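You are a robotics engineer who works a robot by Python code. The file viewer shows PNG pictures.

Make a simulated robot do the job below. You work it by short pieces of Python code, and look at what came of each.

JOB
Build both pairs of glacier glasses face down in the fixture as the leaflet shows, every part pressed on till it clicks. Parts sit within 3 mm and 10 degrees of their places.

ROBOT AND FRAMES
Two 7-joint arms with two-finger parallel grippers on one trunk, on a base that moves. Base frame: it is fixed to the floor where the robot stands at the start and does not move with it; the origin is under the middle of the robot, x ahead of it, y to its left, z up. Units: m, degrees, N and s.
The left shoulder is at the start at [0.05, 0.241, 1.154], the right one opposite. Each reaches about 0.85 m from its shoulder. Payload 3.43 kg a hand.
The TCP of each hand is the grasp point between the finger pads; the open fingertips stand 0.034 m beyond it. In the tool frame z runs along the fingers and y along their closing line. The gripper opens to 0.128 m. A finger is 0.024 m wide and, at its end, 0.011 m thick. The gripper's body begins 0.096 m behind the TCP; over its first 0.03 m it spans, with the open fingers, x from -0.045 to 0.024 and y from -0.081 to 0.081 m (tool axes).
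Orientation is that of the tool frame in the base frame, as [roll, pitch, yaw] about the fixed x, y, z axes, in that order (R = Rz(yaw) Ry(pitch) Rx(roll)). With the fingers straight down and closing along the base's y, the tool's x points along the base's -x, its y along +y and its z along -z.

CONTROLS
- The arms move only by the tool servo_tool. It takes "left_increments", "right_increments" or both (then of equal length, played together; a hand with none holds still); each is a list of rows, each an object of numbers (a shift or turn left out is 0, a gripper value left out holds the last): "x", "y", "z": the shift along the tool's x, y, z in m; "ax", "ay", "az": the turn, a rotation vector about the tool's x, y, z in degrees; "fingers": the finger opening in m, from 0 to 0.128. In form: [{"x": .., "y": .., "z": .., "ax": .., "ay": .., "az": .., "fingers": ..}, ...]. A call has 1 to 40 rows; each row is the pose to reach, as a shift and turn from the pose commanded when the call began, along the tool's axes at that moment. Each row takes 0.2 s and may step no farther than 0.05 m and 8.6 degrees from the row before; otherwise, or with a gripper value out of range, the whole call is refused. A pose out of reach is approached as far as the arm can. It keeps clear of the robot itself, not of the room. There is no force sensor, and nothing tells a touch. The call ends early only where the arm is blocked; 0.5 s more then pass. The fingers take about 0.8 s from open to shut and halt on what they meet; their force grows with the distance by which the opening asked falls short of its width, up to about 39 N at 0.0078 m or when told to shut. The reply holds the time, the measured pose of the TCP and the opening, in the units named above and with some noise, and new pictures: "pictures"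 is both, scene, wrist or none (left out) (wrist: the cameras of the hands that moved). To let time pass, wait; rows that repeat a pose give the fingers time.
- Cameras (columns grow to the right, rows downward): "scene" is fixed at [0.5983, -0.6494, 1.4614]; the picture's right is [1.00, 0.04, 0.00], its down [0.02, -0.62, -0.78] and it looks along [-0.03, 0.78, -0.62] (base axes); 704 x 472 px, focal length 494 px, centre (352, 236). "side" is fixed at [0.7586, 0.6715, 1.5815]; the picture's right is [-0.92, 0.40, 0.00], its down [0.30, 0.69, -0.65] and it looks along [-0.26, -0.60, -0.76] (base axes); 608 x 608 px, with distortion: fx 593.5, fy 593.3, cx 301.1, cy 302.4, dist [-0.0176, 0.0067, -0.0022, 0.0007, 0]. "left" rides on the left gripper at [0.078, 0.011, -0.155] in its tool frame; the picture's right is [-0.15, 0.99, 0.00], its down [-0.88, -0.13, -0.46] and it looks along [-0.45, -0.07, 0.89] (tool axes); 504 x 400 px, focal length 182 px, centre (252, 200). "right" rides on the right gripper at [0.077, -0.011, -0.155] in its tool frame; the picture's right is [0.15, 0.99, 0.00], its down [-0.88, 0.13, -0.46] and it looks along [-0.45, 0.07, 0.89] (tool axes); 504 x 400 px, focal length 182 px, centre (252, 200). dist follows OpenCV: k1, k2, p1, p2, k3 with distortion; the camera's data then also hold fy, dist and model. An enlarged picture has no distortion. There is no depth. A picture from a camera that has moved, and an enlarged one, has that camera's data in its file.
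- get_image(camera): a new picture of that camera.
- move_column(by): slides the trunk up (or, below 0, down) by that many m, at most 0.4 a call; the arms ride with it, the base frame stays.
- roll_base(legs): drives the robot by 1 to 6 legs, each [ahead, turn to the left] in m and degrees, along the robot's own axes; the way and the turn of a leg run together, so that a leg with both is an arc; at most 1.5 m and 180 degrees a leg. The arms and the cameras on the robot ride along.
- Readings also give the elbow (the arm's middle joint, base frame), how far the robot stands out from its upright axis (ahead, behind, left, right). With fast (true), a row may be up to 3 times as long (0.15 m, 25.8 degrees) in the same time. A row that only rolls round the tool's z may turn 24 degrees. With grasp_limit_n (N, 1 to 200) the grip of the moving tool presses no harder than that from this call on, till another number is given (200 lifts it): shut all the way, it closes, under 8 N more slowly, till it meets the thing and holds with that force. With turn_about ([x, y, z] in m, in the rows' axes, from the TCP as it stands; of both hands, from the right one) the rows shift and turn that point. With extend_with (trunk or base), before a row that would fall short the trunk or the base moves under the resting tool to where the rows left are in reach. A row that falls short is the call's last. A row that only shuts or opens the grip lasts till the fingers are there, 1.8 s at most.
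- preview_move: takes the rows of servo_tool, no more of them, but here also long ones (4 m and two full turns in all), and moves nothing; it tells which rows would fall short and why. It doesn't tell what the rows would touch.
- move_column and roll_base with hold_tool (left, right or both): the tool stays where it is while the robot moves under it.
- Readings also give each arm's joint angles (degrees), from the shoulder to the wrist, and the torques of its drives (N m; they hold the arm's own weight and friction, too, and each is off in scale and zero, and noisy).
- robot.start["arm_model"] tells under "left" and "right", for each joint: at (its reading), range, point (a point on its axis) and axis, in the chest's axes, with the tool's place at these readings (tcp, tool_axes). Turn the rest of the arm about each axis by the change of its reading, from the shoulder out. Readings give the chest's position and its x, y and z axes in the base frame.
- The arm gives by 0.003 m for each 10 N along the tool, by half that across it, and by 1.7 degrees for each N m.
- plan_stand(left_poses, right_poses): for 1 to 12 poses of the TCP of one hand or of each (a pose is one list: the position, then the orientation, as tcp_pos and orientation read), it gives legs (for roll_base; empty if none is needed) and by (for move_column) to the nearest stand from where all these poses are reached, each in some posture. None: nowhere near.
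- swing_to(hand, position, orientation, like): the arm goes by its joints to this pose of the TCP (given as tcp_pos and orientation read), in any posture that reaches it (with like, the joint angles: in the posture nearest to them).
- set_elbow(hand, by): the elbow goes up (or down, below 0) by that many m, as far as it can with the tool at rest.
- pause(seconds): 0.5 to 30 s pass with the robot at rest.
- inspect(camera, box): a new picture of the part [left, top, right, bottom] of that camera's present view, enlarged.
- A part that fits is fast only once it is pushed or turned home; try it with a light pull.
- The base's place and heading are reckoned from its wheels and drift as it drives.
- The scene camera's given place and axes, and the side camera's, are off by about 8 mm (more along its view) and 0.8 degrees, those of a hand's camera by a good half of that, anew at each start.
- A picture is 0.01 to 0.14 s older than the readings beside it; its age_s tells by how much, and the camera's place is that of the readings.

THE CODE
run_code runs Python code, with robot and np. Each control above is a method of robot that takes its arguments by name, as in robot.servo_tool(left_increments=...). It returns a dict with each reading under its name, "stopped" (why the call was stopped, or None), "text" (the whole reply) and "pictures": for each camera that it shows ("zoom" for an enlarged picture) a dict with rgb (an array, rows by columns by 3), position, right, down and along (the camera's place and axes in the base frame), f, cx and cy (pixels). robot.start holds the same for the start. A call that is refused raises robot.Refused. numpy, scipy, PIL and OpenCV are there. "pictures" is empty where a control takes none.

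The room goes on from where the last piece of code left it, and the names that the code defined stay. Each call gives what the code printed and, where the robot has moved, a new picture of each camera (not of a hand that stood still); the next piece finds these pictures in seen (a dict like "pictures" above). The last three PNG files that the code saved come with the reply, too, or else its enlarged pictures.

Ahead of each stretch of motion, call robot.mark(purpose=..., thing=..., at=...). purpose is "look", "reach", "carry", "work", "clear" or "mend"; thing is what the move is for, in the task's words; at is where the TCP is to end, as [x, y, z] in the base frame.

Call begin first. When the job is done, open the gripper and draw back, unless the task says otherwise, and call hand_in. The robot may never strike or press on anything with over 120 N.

Request:
begin()

```text
The code runs in /workdir/runs/start0.
t: 0.0
left_tcp_pos: [0.4266, 0.4372, 1.0768]
left_orientation: [180.0, 0.1, -180.0]
left_gripper_width: 0.128
left_joint angles: [-22.0, 122.5, 25.6, 91.7, 119.9, -89.1, 14.9]
left_joint torques: [8.12, 8.05, 4.59, -3.09, -0.05, -0.05, 0.05]
left_elbow: [0.132, 0.4982, 1.3082]
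right_tcp_pos: [0.3719, 0.0277, 1.0985]
right_orientation: [179.9, 0.0, 179.9]
right_gripper_width: 0.1278
right_joint angles: [108.8, 7.3, -77.7, 90.7, -70.5, 103.7, -92.0]
right_joint torques: [11.17, 1.85, 5.43, -2.09, -0.12, 0.21, 0.06]
right_elbow: [0.3403, -0.26, 1.2596]
trunk travel left (down, up): [-0.325, 0.076]
robot x, y, heading: [0.0016, -0.0012, 0.0]
stands out: [0.472, 0.28, 0.566, 0.318]
chest position: [0.0002, 0.0001, 1.1543]
chest axes: [[1.0, 0.0, 0.0], [0.0, 1.0, 0.0], [0.0, 0.0, 1.0]]
at 0 s; pictures: scene, right, left, side
```

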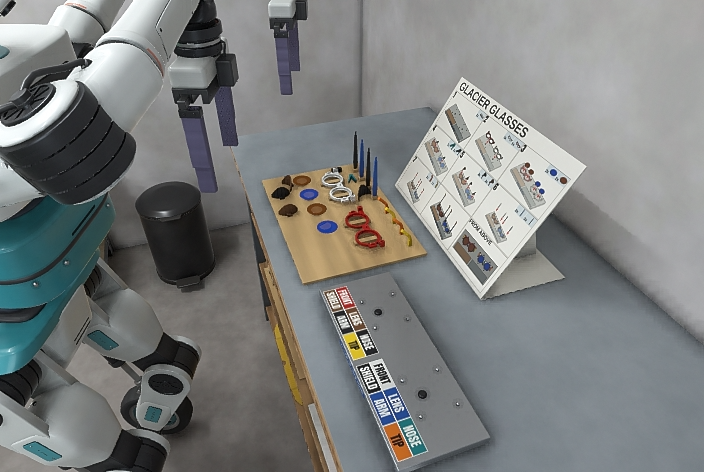

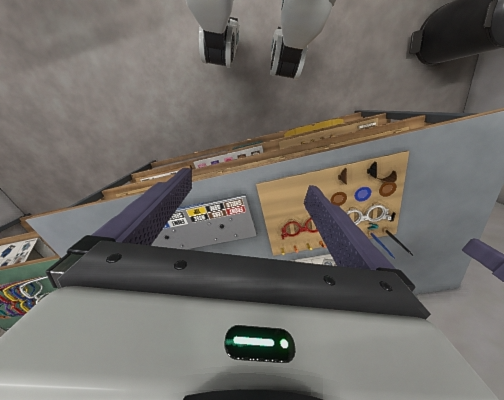

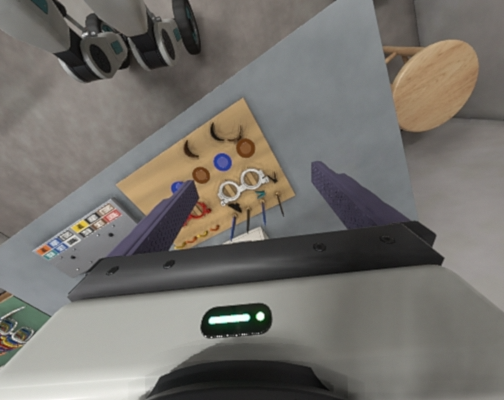

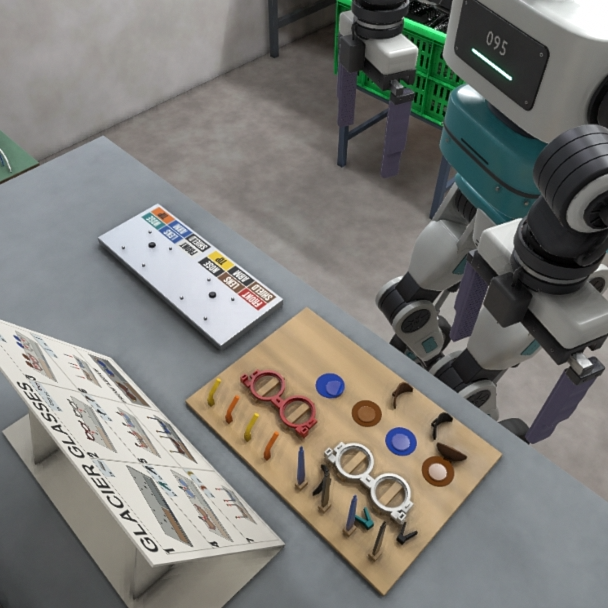

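```python
from PIL import Image
import os
print(robot.start.keys())
print(robot.start['arm_model'])
for k,v in robot.start['pictures'].items():
    print(k,{a:(b if a!='rgb' else b.shape) for a,b in v.items()})
def zoom(cam,box,name):
    r=robot.inspect(camera=cam,box=box)
    p=r['pictures']['zoom']
    Image.fromarray(p['rgb']).save(name)
    return p
z=zoom('scene',[390,70,595,305],'leaf.png'); print(z['rgb'].shape, {a:b for a,b in z.items() if a!='rgb'})
z=zoom('scene',[255,120,435,290],'tray.png')
z=zoom('scene',[310,265,500,472],'fix.png')
```

```text
dict_keys(['stopped', 'text', 't', 'left_tcp_pos', 'left_orientation', 'left_gripper_width', 'left_joint angles', 'left_joint torques', 'left_elbow', 'right_tcp_pos', 'right_orientation', 'right_gripper_width', 'right_joint angles', 'right_joint torques', 'right_elbow', 'trunk travel left (down, up)', 'robot x, y, heading', 'stands out', 'chest position', 'chest axes', 'pictures', 'arm_model'])
{'left': {'at': [-22.04, 122.53, 25.56, 91.69, 119.88, -89.07, 14.9], 'range': [[-66.0, 170.0], [-23.0, 147.0], [-147.0, 147.0], [2.0, 144.0], [-164.0, 164.0], [-115.0, 115.0], [-172.0, 172.0]], 'point': [[0.05, 0.1768, 0.0], [0.05, 0.2412, 0.0], [0.0688, 0.3196, 0.0464], [0.132, 0.4979, 0.1545], [0.2294, 0.49, 0.1629], [0.4265, 0.4376, 0.1596], [0.4265, 0.4376, 0.1046]], 'axis': [[0.0, -1.0, 0.0], [0.9269, 0.0, -0.3752], [-0.2018, -0.8431, -0.4984], [0.1145, 0.4851, -0.8669], [-0.9663, 0.2568, 0.016], [-0.2568, -0.9665, -0.0001], [-0.0002, 0.0, 1.0]], 'slides': [False, False, False, False, False, False, False], 'tcp': [0.4266, 0.4376, -0.0764], 'tool_axes': [[-1.0, -0.0003, -0.0002], [-0.0003, 1.0, 0.0], [0.0002, 0.0, -1.0]]}, 'right': {'at': [108.85, 7.27, -77.69, 90.75, -70.54, 103.67, -92.03], 'range': [[-66.0, 170.0], [-23.0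, 147.0], [-147.0, 147.0], [2.0, 144.0], [-164.0, 164.0], [-115.0, 115.0], [-172.0, 172.0]], 'point': [[0.05, -0.1767, 0.0], [0.05, -0.2411, 0.0], [0.1373, -0.2529, 0.0298], [0.342, -0.261, 0.1042], [0.3642, -0.1701, 0.1335], [0.3715, 0.028, 0.1819], [0.3715, 0.028, 0.1269]], 'axis': [[0.0, -1.0, 0.0], [0.3231, 0.0, -0.9464], [0.9388, -0.1265, 0.3205], [-0.3412, -0.2116, 0.9159], [0.0358, 0.9707, 0.2376], [-0.9993, 0.0369, 0.0001], [0.0, 0.0012, -1.0]], 'slides': [False, False, False, False, False, False, False], 'tcp': [0.3715, 0.0282, -0.0541], 'tool_axes': [[-1.0, 0.0015, 0.0], [0.0015, 1.0, 0.0012], [0.0, 0.0012, -1.0]]}}
scene {'position': array([ 0.5983, -0.6494,  1.4614]), 'right': array([0.9993, 0.0381, 0.    ]), 'down': array([ 0.0237, -0.6218, -0.7828]), 'along': array([-0.0299,  0.7822, -0.6223]), 'f': 493.5, 'cx': 352.0, 'cy': 236.0, 'age_s': 0.023, 'rgb': (472, 704, 3)}
right {'position': array([0.2938, 0.0171, 1.256 ]), 'right': array([-0.1437,  0.9896,  0.003 ]), 'down': array([0.8815, 0.1266, 0.4548]), 'along': array([ 0.4497,  0.068 , -0.8905]), 'f': 182.5, 'cx': 252.0, 'cy': 200.0, 'age_s': 0.03, 'rgb': (400, 504, 3)}
left {'position': array([0.3496, 0.4481, 1.2332]), 'right': array([1.471e-01, 9.892e-01, 3.000e-04]), 'down': array([ 0.88  , -0.1309,  0.4567]), 'along': array([ 0.4517, -0.0669, -0.8896]), 'f': 182.5, 'cx': 252.0, 'cy': 200.0, 'age_s': 0.034, 'rgb': (400, 504, 3)}
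side {'position': array([0.7586, 0.6715, 1.5815]), 'right': array([-0.9171,  0.3987,  0.    ]), 'down': array([ 0.302 ,  0.6947, -0.6529]), 'along': array([-0.2603, -0.5987, -0.7575]), 'f': 593.5, 'cx': 301.1, 'cy': 302.4, 'fy': 593.3, 'dist': array([-0.0176,  0.0067, -0.0022,  0.0007,  0.    ]), 'model': 'radial', 'age_s': 0.032, 'rgb': (608, 608, 3)}
(472, 704, 3) {'position': array([ 0.5983, -0.6494,  1.4614]), 'right': array([0.9993, 0.0381, 0.    ]), 'down': array([ 0.0237, -0.6218, -0.7828]), 'along': array([-0.0299,  0.7822, -0.6223]), 'f': 991.3, 'cx': 69.8, 'cy': 333.4, 'age_s': 0.023}
at 0 s; pictures: leaf.png, tray.png, fix.png
```

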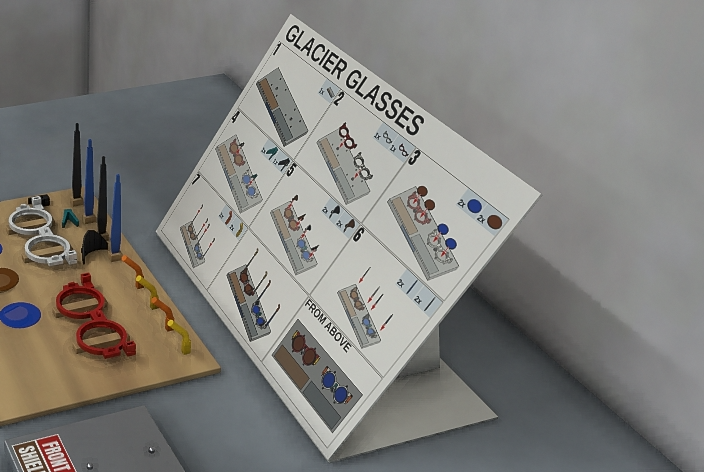

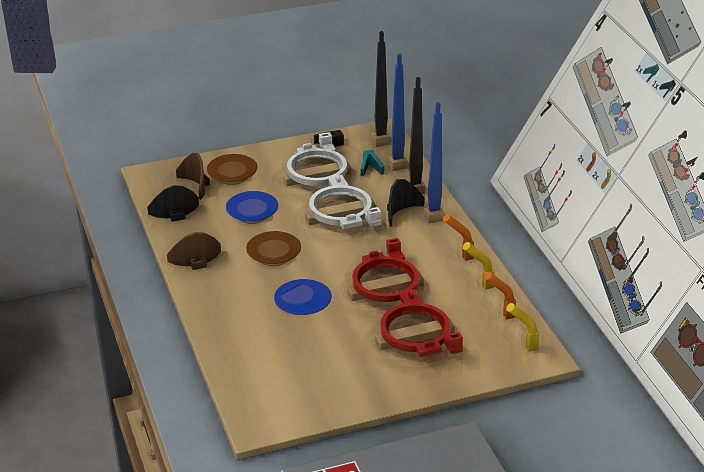

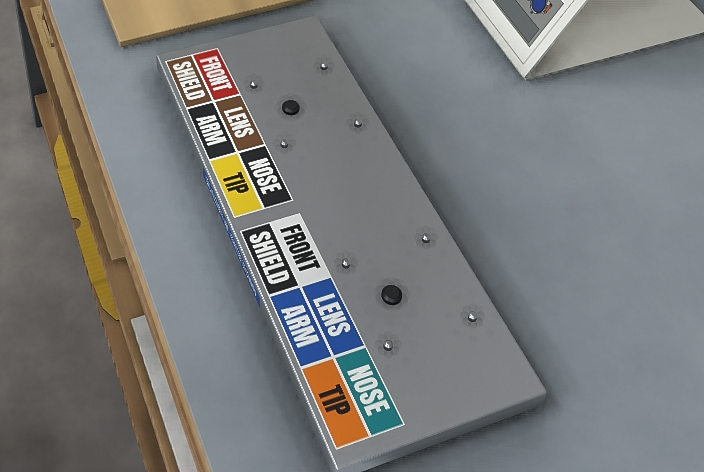

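```python
import cv2
def bigmosaic(cam,box,scale=6):
    # stitch zooms
    W,H=(704,472) if cam=='scene' else ((608,608) if cam=='side' else (504,400))
    tw,th=W/scale,H/scale
    x0,y0,x1,y1=box
    nx=int(np.ceil((x1-x0)/tw)); ny=int(np.ceil((y1-y0)/th))
    P=robot.start['pictures'][cam]
    out=np.zeros((int((y1-y0)*scale),int((x1-x0)*scale),3),np.uint8)
    for i in range(nx):
        for j in range(ny):
            bx=[x0+i*tw,y0+j*th,x0+(i+1)*tw,y0+(j+1)*th]
            sx=max(0,bx[2]-W); sy=max(0,bx[3]-H)
            bx=[bx[0]-sx,bx[1]-sy,bx[2]-sx,bx[3]-sy]
            p=robot.inspect(camera=cam,box=[float(b) for b in bx])['pictures']['zoom']
            s=p['f']/P['f']
            # out pixel u_o = (u_full-x0)*scale ; u_full=(u-cx)/s+CX
            M=np.array([[scale/s,0,(P['cx']-p['cx']/s-x0)*scale],[0,scale/s,(P['cy']-p['cy']/s-y0)*scale]])
            w=cv2.warpAffine(p['rgb'],M,(out.shape[1],out.shape[0]),flags=cv2.INTER_LINEAR)
            m=cv2.warpAffine(np.ones(p['rgb'].shape[:2],np.uint8),M,(out.shape[1],out.shape[0]),flags=cv2.INTER_NEAREST)
            m=cv2.erode(m,np.ones((3,3),np.uint8)) | ((out.sum(2)==0)&(m>0))
            out[m>0]=w[m>0]
    return out
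L=bigmosaic('scene',[390,70,595,305])
Image.fromarray(L).save('leafbig.png')
c=np.array([[463,77],[587,166],[483,299],[395,185]],float)
src=(c-[390,70])*6
M=cv2.getPerspectiveTransform(src.astype('f'),np.array([[0,0],[1500,0],[1500,1300],[0,1300]],'f'))
R=cv2.warpPerspective(L,M,(1500,1300),flags=cv2.INTER_CUBIC)
Image.fromarray(R).save('leafrect.png')
```

```text
at 0 s; pictures: leafbig.png, leafrect.png
```

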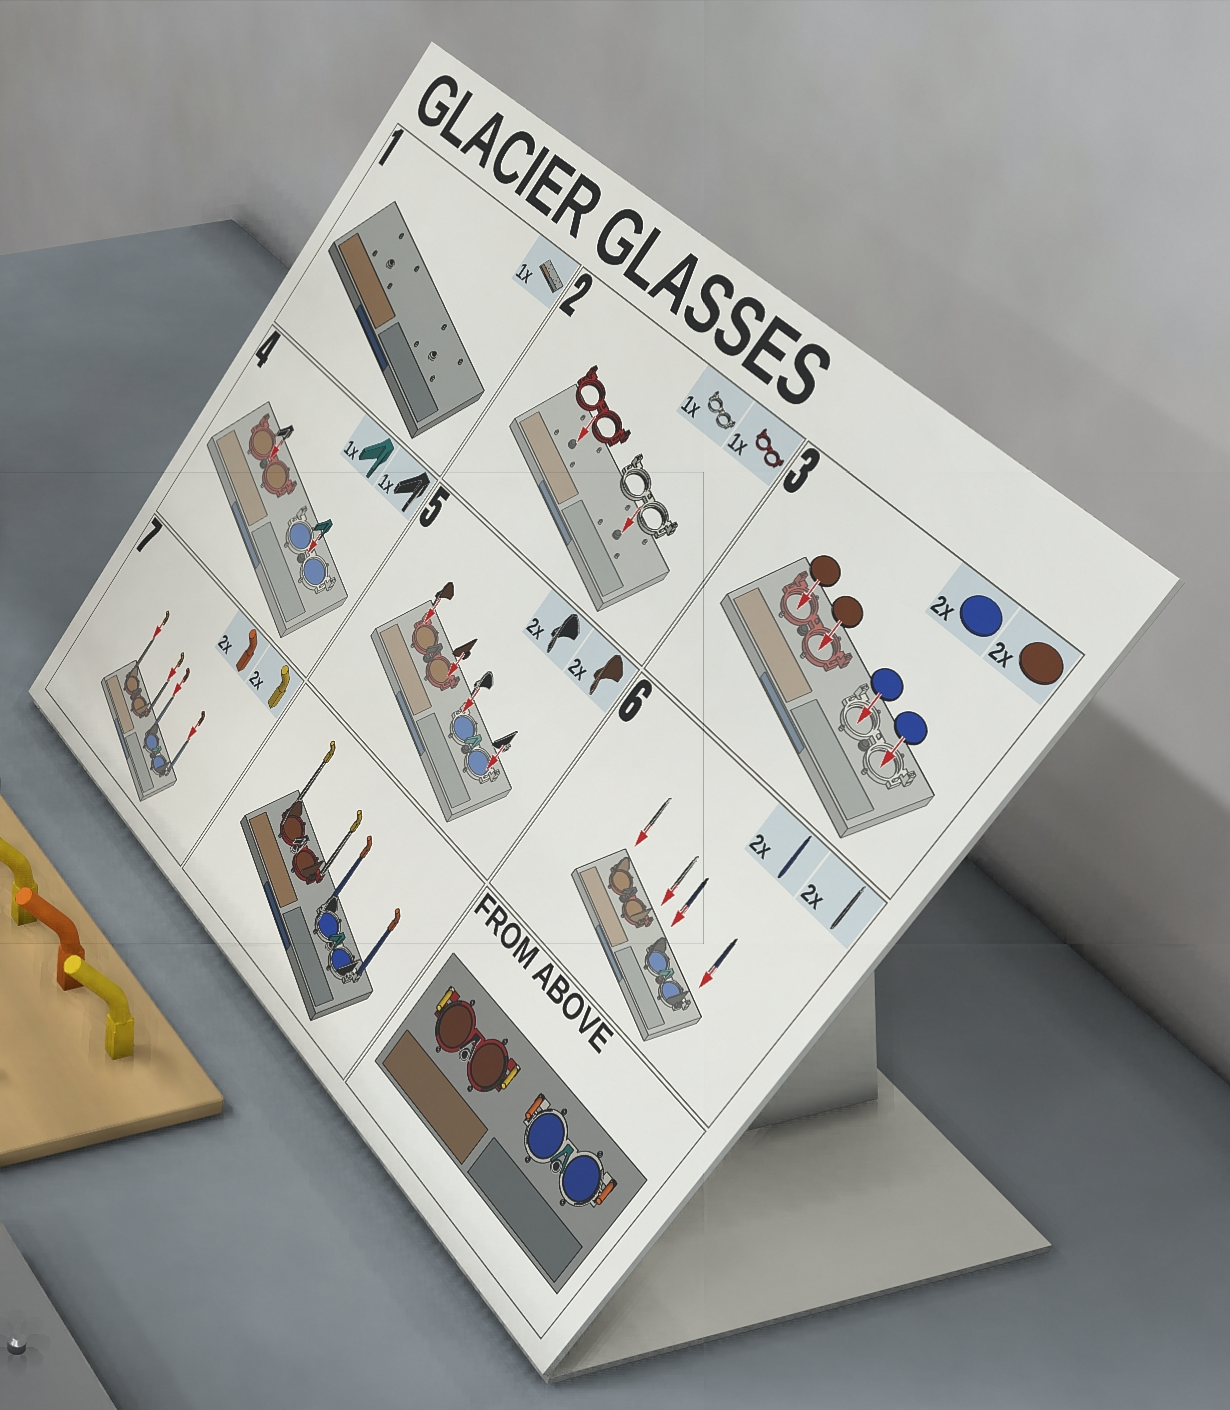

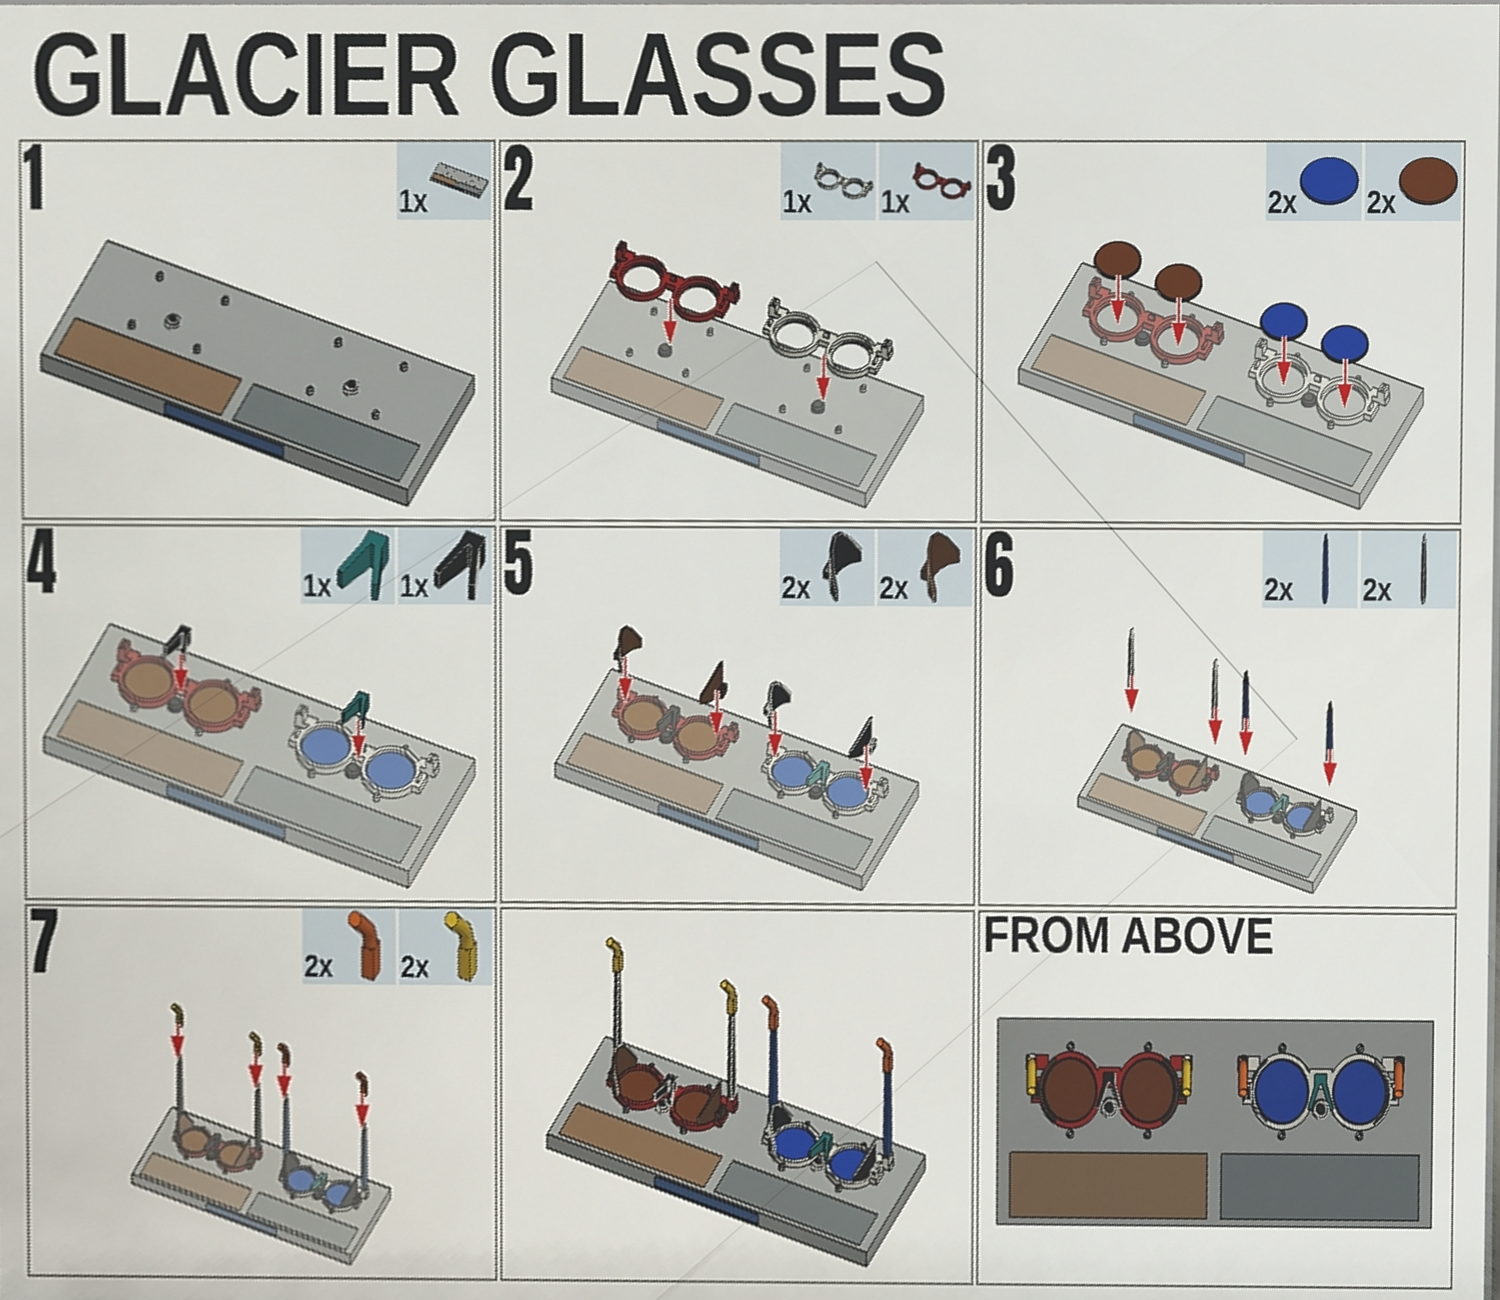

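```python
T1=bigmosaic('scene',[258,125,432,290]); Image.fromarray(T1).save('t1.png')
T2=bigmosaic('side',[180,300,510,600]); Image.fromarray(T2).save('t2.png')
Image.fromarray(cv2.resize(R[900:1300,980:1480],None,fx=3,fy=3,interpolation=cv2.INTER_CUBIC)).save('above.png')
```

```text
at 0 s; pictures: t1.png, t2.png, above.png
```

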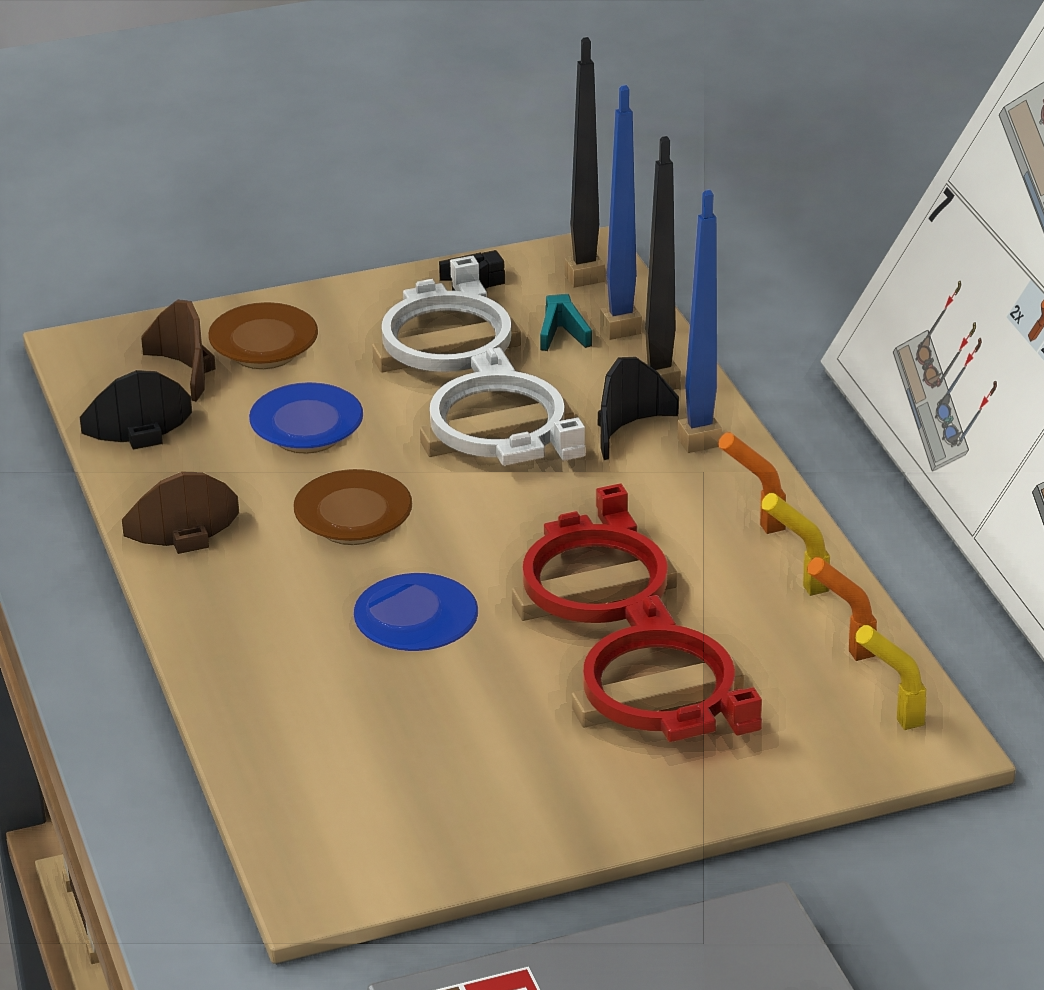

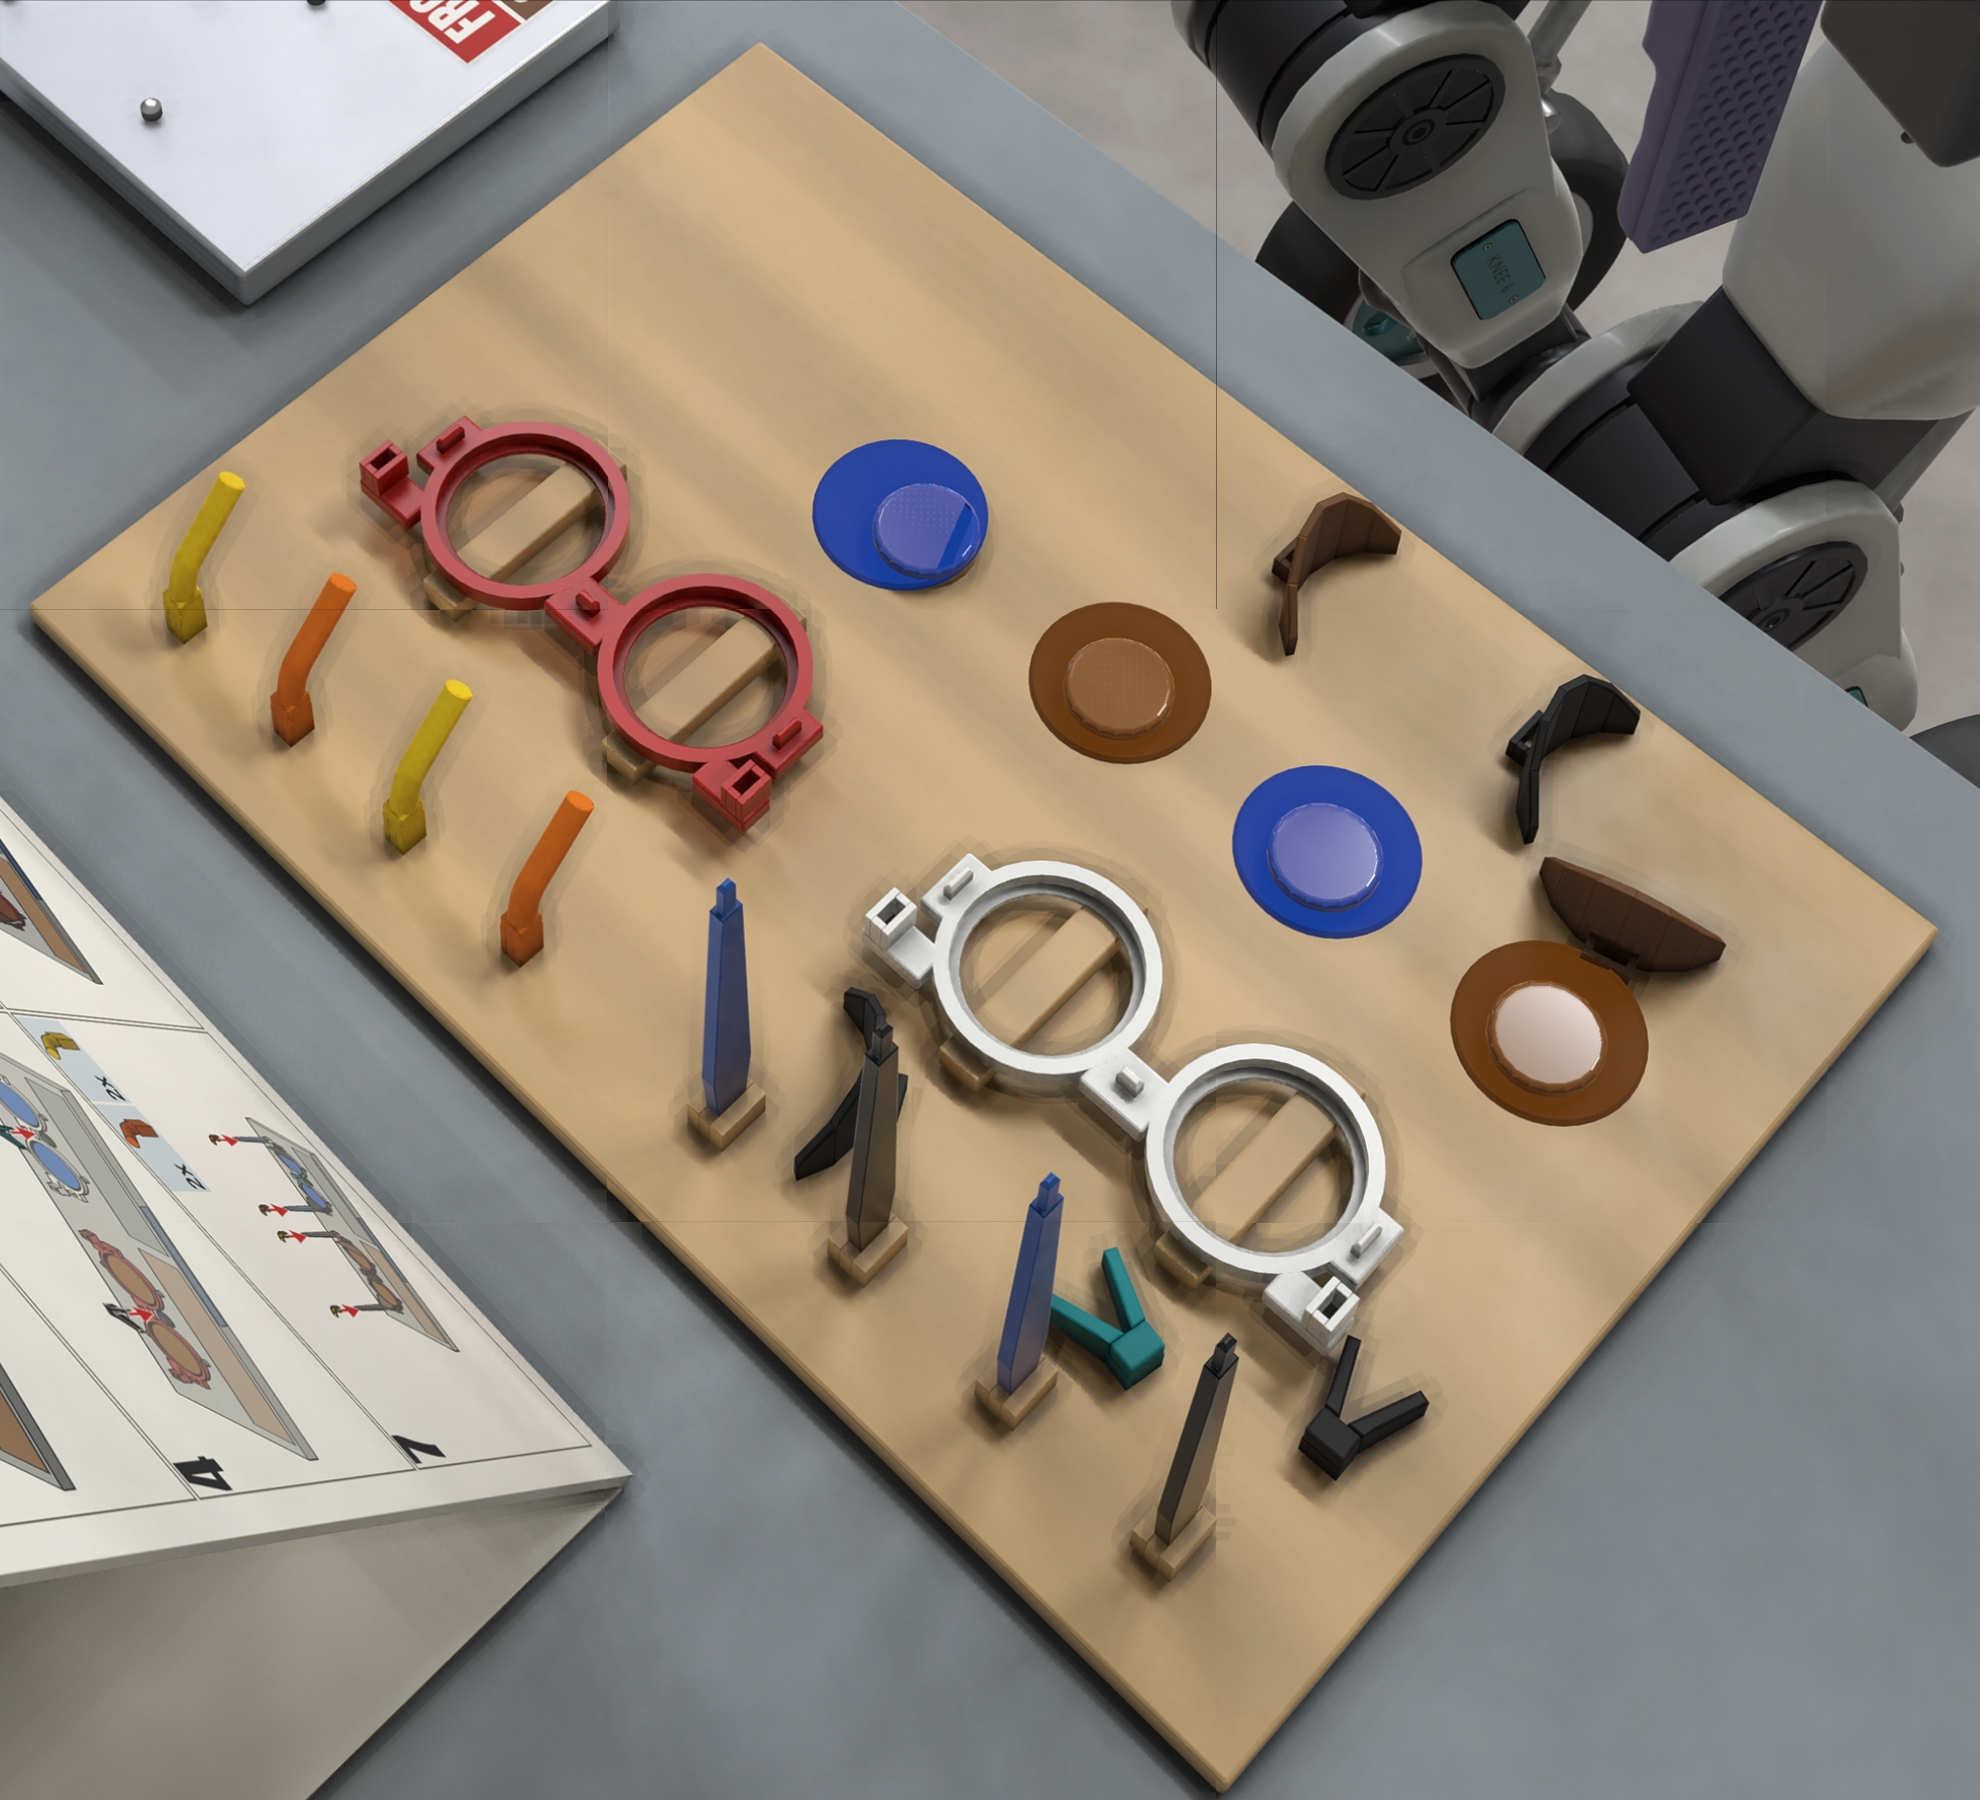

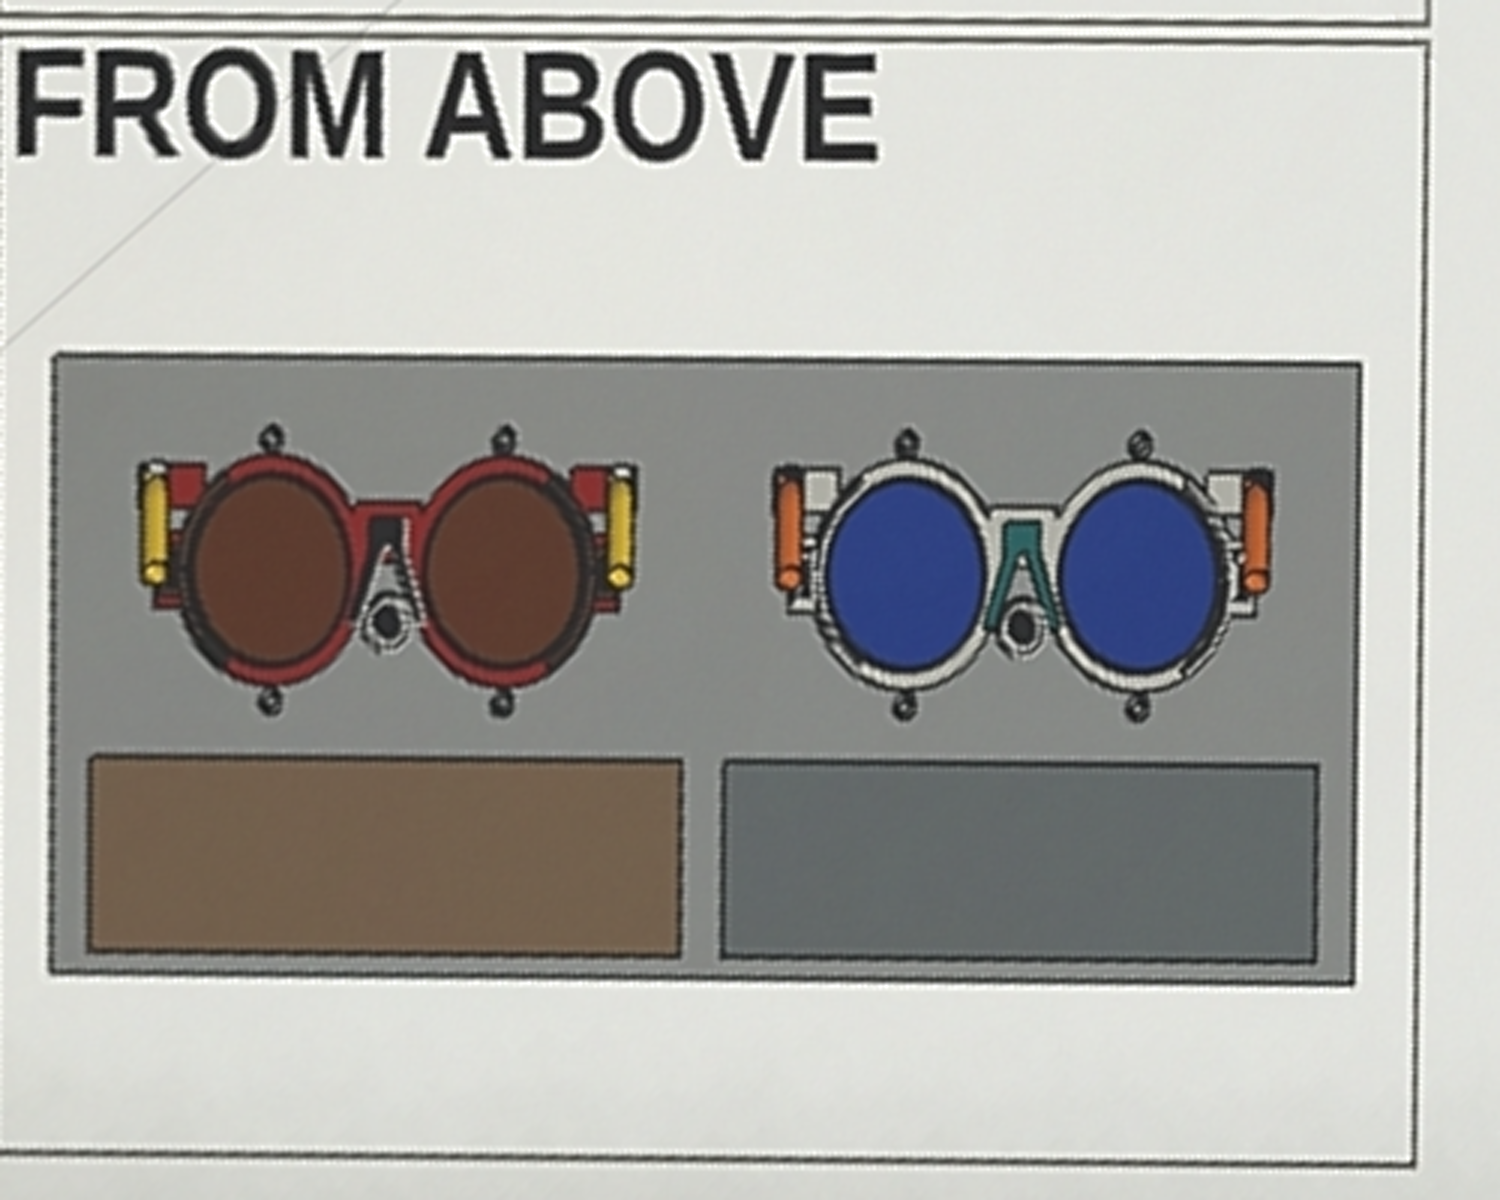

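```python
np.set_printoptions(precision=4,suppress=True,linewidth=160)
for i in range(6):
    r=robot.get_image(camera='right')
    p=r['pictures']['right']
    print(r.get('t'),r.get('right_tcp_pos'),r.get('right_orientation'),p['position'],p['right'],p['along'])
print(r['text'])
r=robot.inspect(camera='side',box=[100,200,200,300]); print(r['text']); print({a:b for a,b in r['pictures']['zoom'].items() if a!='rgb'})
F2=bigmosaic('side',[90,195,295,355]); Image.fromarray(F2).save('f2.png')
F1=bigmosaic('scene',[312,265,500,472]); Image.fromarray(F1).save('f1.png')
```

```text
None None None [0.2938 0.0171 1.256 ] [-0.1437  0.9896  0.003 ] [ 0.4497  0.068  -0.8905]
None None None [0.2938 0.0171 1.256 ] [-0.1437  0.9896  0.003 ] [ 0.4497  0.068  -0.8905]
None None None [0.2938 0.0171 1.256 ] [-0.1437  0.9896  0.003 ] [ 0.4497  0.068  -0.8905]
None None None [0.2938 0.0171 1.256 ] [-0.1437  0.9896  0.003 ] [ 0.4497  0.068  -0.8905]
None None None [0.2938 0.0171 1.256 ] [-0.1437  0.9896  0.003 ] [ 0.4497  0.068  -0.8905]
None None None [0.2938 0.0171 1.256 ] [-0.1437  0.9896  0.003 ] [ 0.4497  0.068  -0.8905]
taken
6.05 times; it has an f, cx and cy of its own
{'position': array([0.7586, 0.6715, 1.5815]), 'right': array([-0.9171,  0.3987,  0.    ]), 'down': array([ 0.302 ,  0.6947, -0.6529]), 'along': array([-0.2603, -0.5987, -0.7575]), 'f': 3592.2, 'cx': 1220.4, 'cy': 621.0, 'age_s': 0.032}
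at 0 s; pictures: f2.png, f1.png
```

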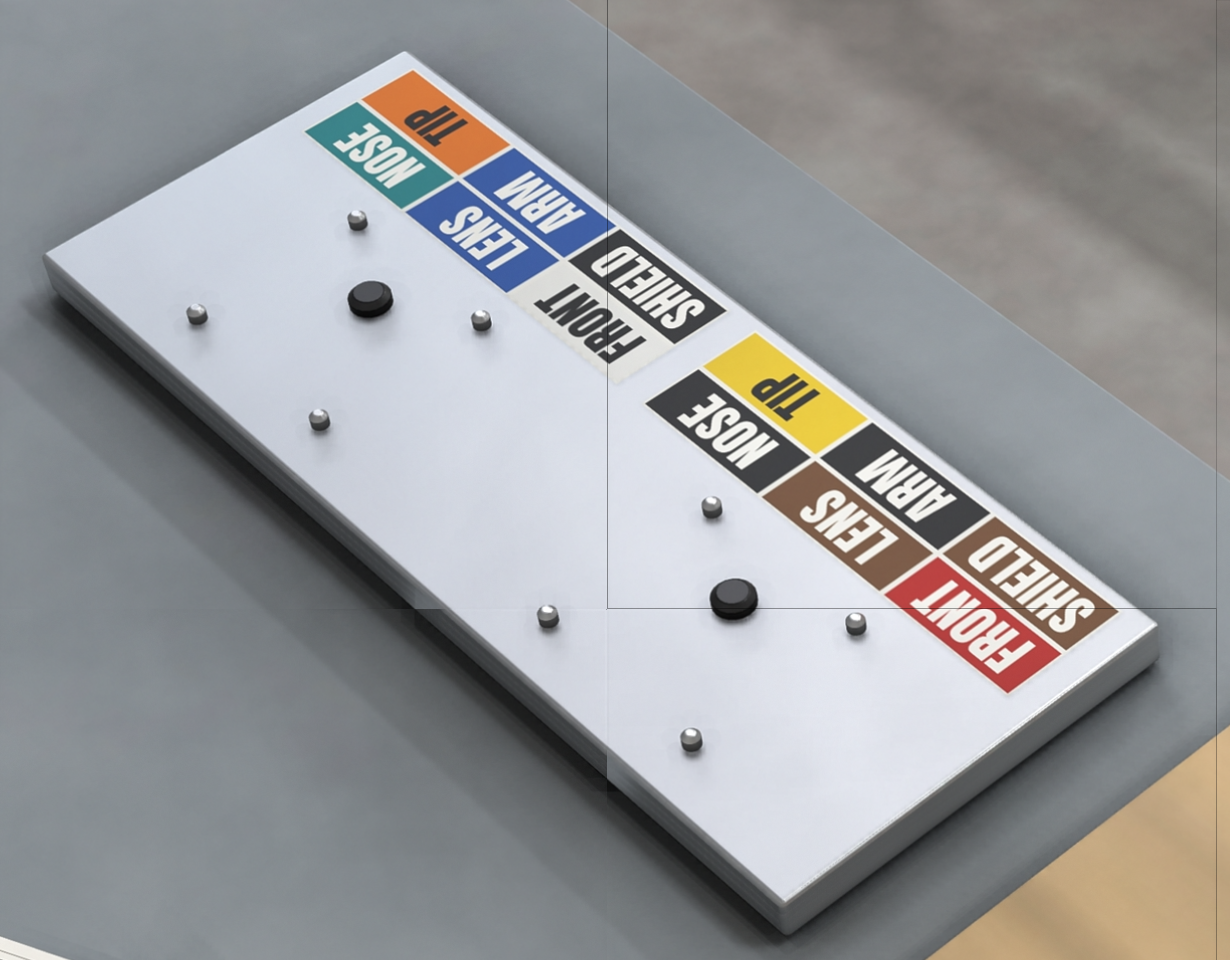

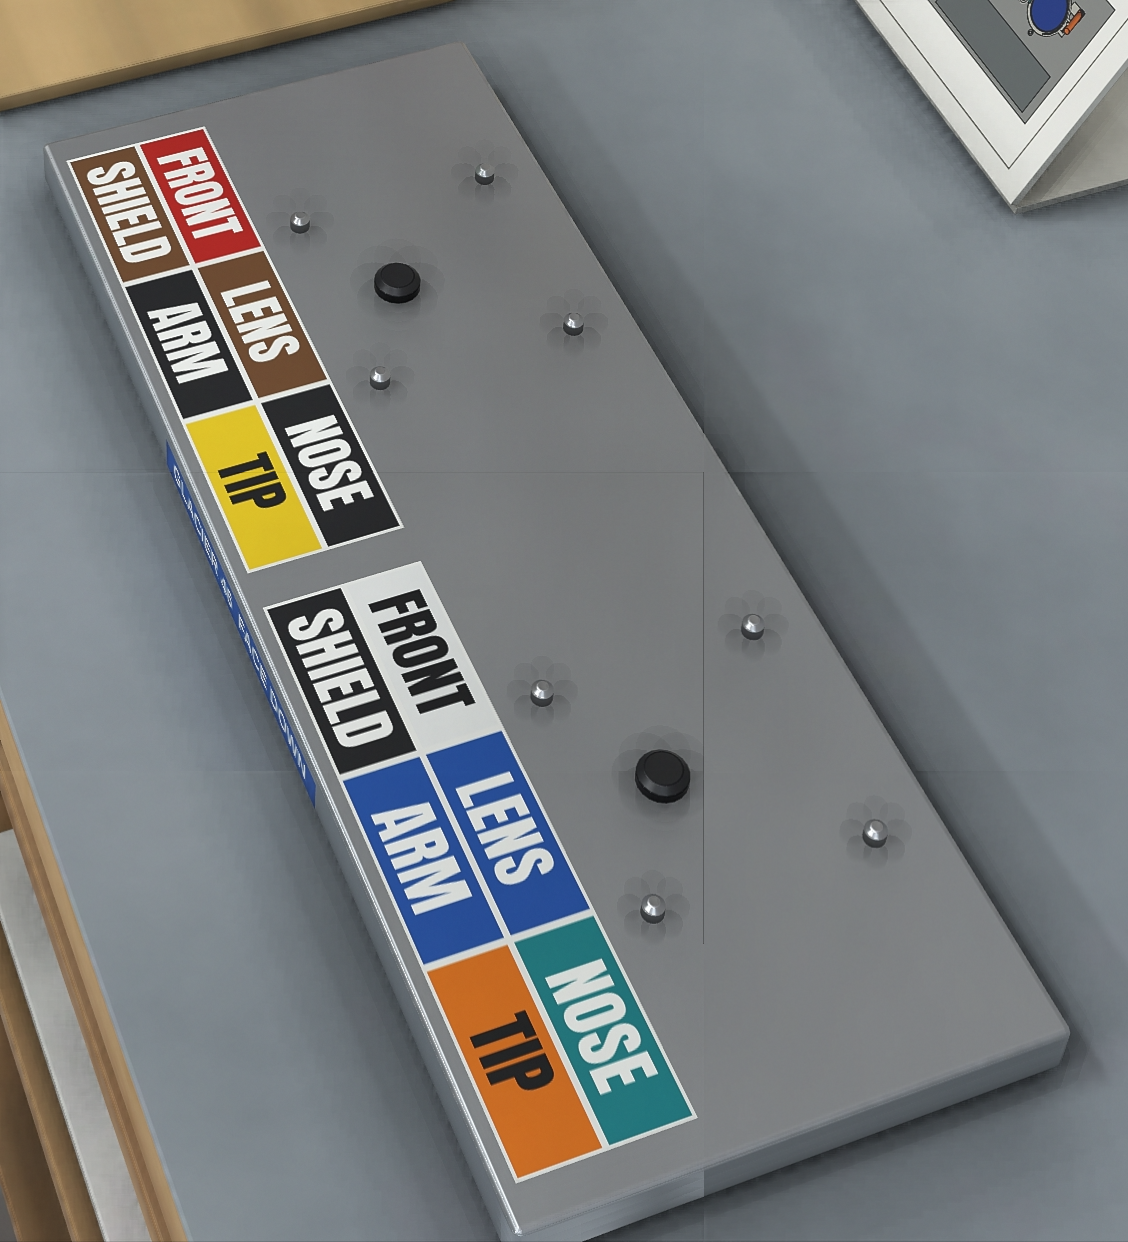

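```python
from scipy.spatial.transform import Rotation as Rot
from scipy.optimize import least_squares
from PIL import ImageDraw
import pickle
SZ={'scene':(704,472),'side':(608,608),'left':(504,400),'right':(504,400)}
NOM={k:dict(f=v['f'],cx=v['cx'],cy=v['cy']) for k,v in robot.start['pictures'].items()}
V={}
def orth(p):
    M=np.array([p['right'],p['down'],p['along']],float)
    u,s,vt=np.linalg.svd(M); return u@vt
def grab(name,cam,box,scale=6):
    W,H=SZ[cam]; N=NOM[cam]
    tw,th=W/scale,H/scale
    x0,y0,x1,y1=[int(round(b)) for b in box]
    x0=max(x0,0);y0=max(y0,0);x1=min(x1,W);y1=min(y1,H)
    def starts(a,b,t,lim):
        if b-a<=t-1: return [min(max((a+b-t)/2,0),lim-t)]
        n=int(np.ceil((b-a+4-t)/(t-4)))+1
        return [min(max(s,0),lim-t) for s in np.linspace(a-2,b+2-t,n)]
    ow,oh=int((x1-x0)*scale),int((y1-y0)*scale)
    acc=np.zeros((oh,ow,3)); wt=np.zeros((oh,ow))
    f=N['f']*scale; cx=(N['cx']-x0)*scale; cy=(N['cy']-y0)*scale
    for sx in starts(x0,x1,tw,W):
        for sy in starts(y0,y1,th,H):
            p=robot.inspect(camera=cam,box=[float(sx),float(sy),float(sx+tw),float(sy+th)])['pictures']['zoom']
            k=f/p['f']
            M=np.array([[k,0,cx-k*p['cx']+0.5*k-0.5],[0,k,cy-k*p['cy']+0.5*k-0.5]])
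            h,w=p['rgb'].shape[:2]
            m=np.minimum.outer(np.minimum(np.arange(h),np.arange(h)[::-1]),np.minimum(np.arange(w),np.arange(w)[::-1])).clip(0,12).astype('f')**2
            a=cv2.warpAffine(p['rgb'],M,(ow,oh),flags=cv2.INTER_CUBIC,borderMode=cv2.BORDER_REPLICATE)
            mm=cv2.warpAffine(m,M,(ow,oh),flags=cv2.INTER_LINEAR)
            acc+=a*mm[...,None]; wt+=mm
    img=(acc/np.maximum(wt,1e-6)[...,None]).clip(0,255).astype(np.uint8)
    # pixel index convention: centre of pixel i is i
    v=dict(name=name,cam=cam,img=img,f=f,cx=cx-0.5,cy=cy-0.5,pos=np.array(p['position'],float),R=orth(p))
    V[name]=v; return v
def save(img,name): Image.fromarray(img).save(name)
v=grab('R0','right',[150,140,420,270]); save(v['img'],'a.png')
v=grab('L0','left',[25,90,335,285]); save(v['img'],'b.png')
r=robot.preview_move(right_increments=[{'z':0.01}]); print(r)
```

```text
{'stopped': None, 'text': 'every row is in reach', 'every row is in reach': '', 'pictures': {}}
at 0 s; pictures: scene, side, a.png, b.png
```

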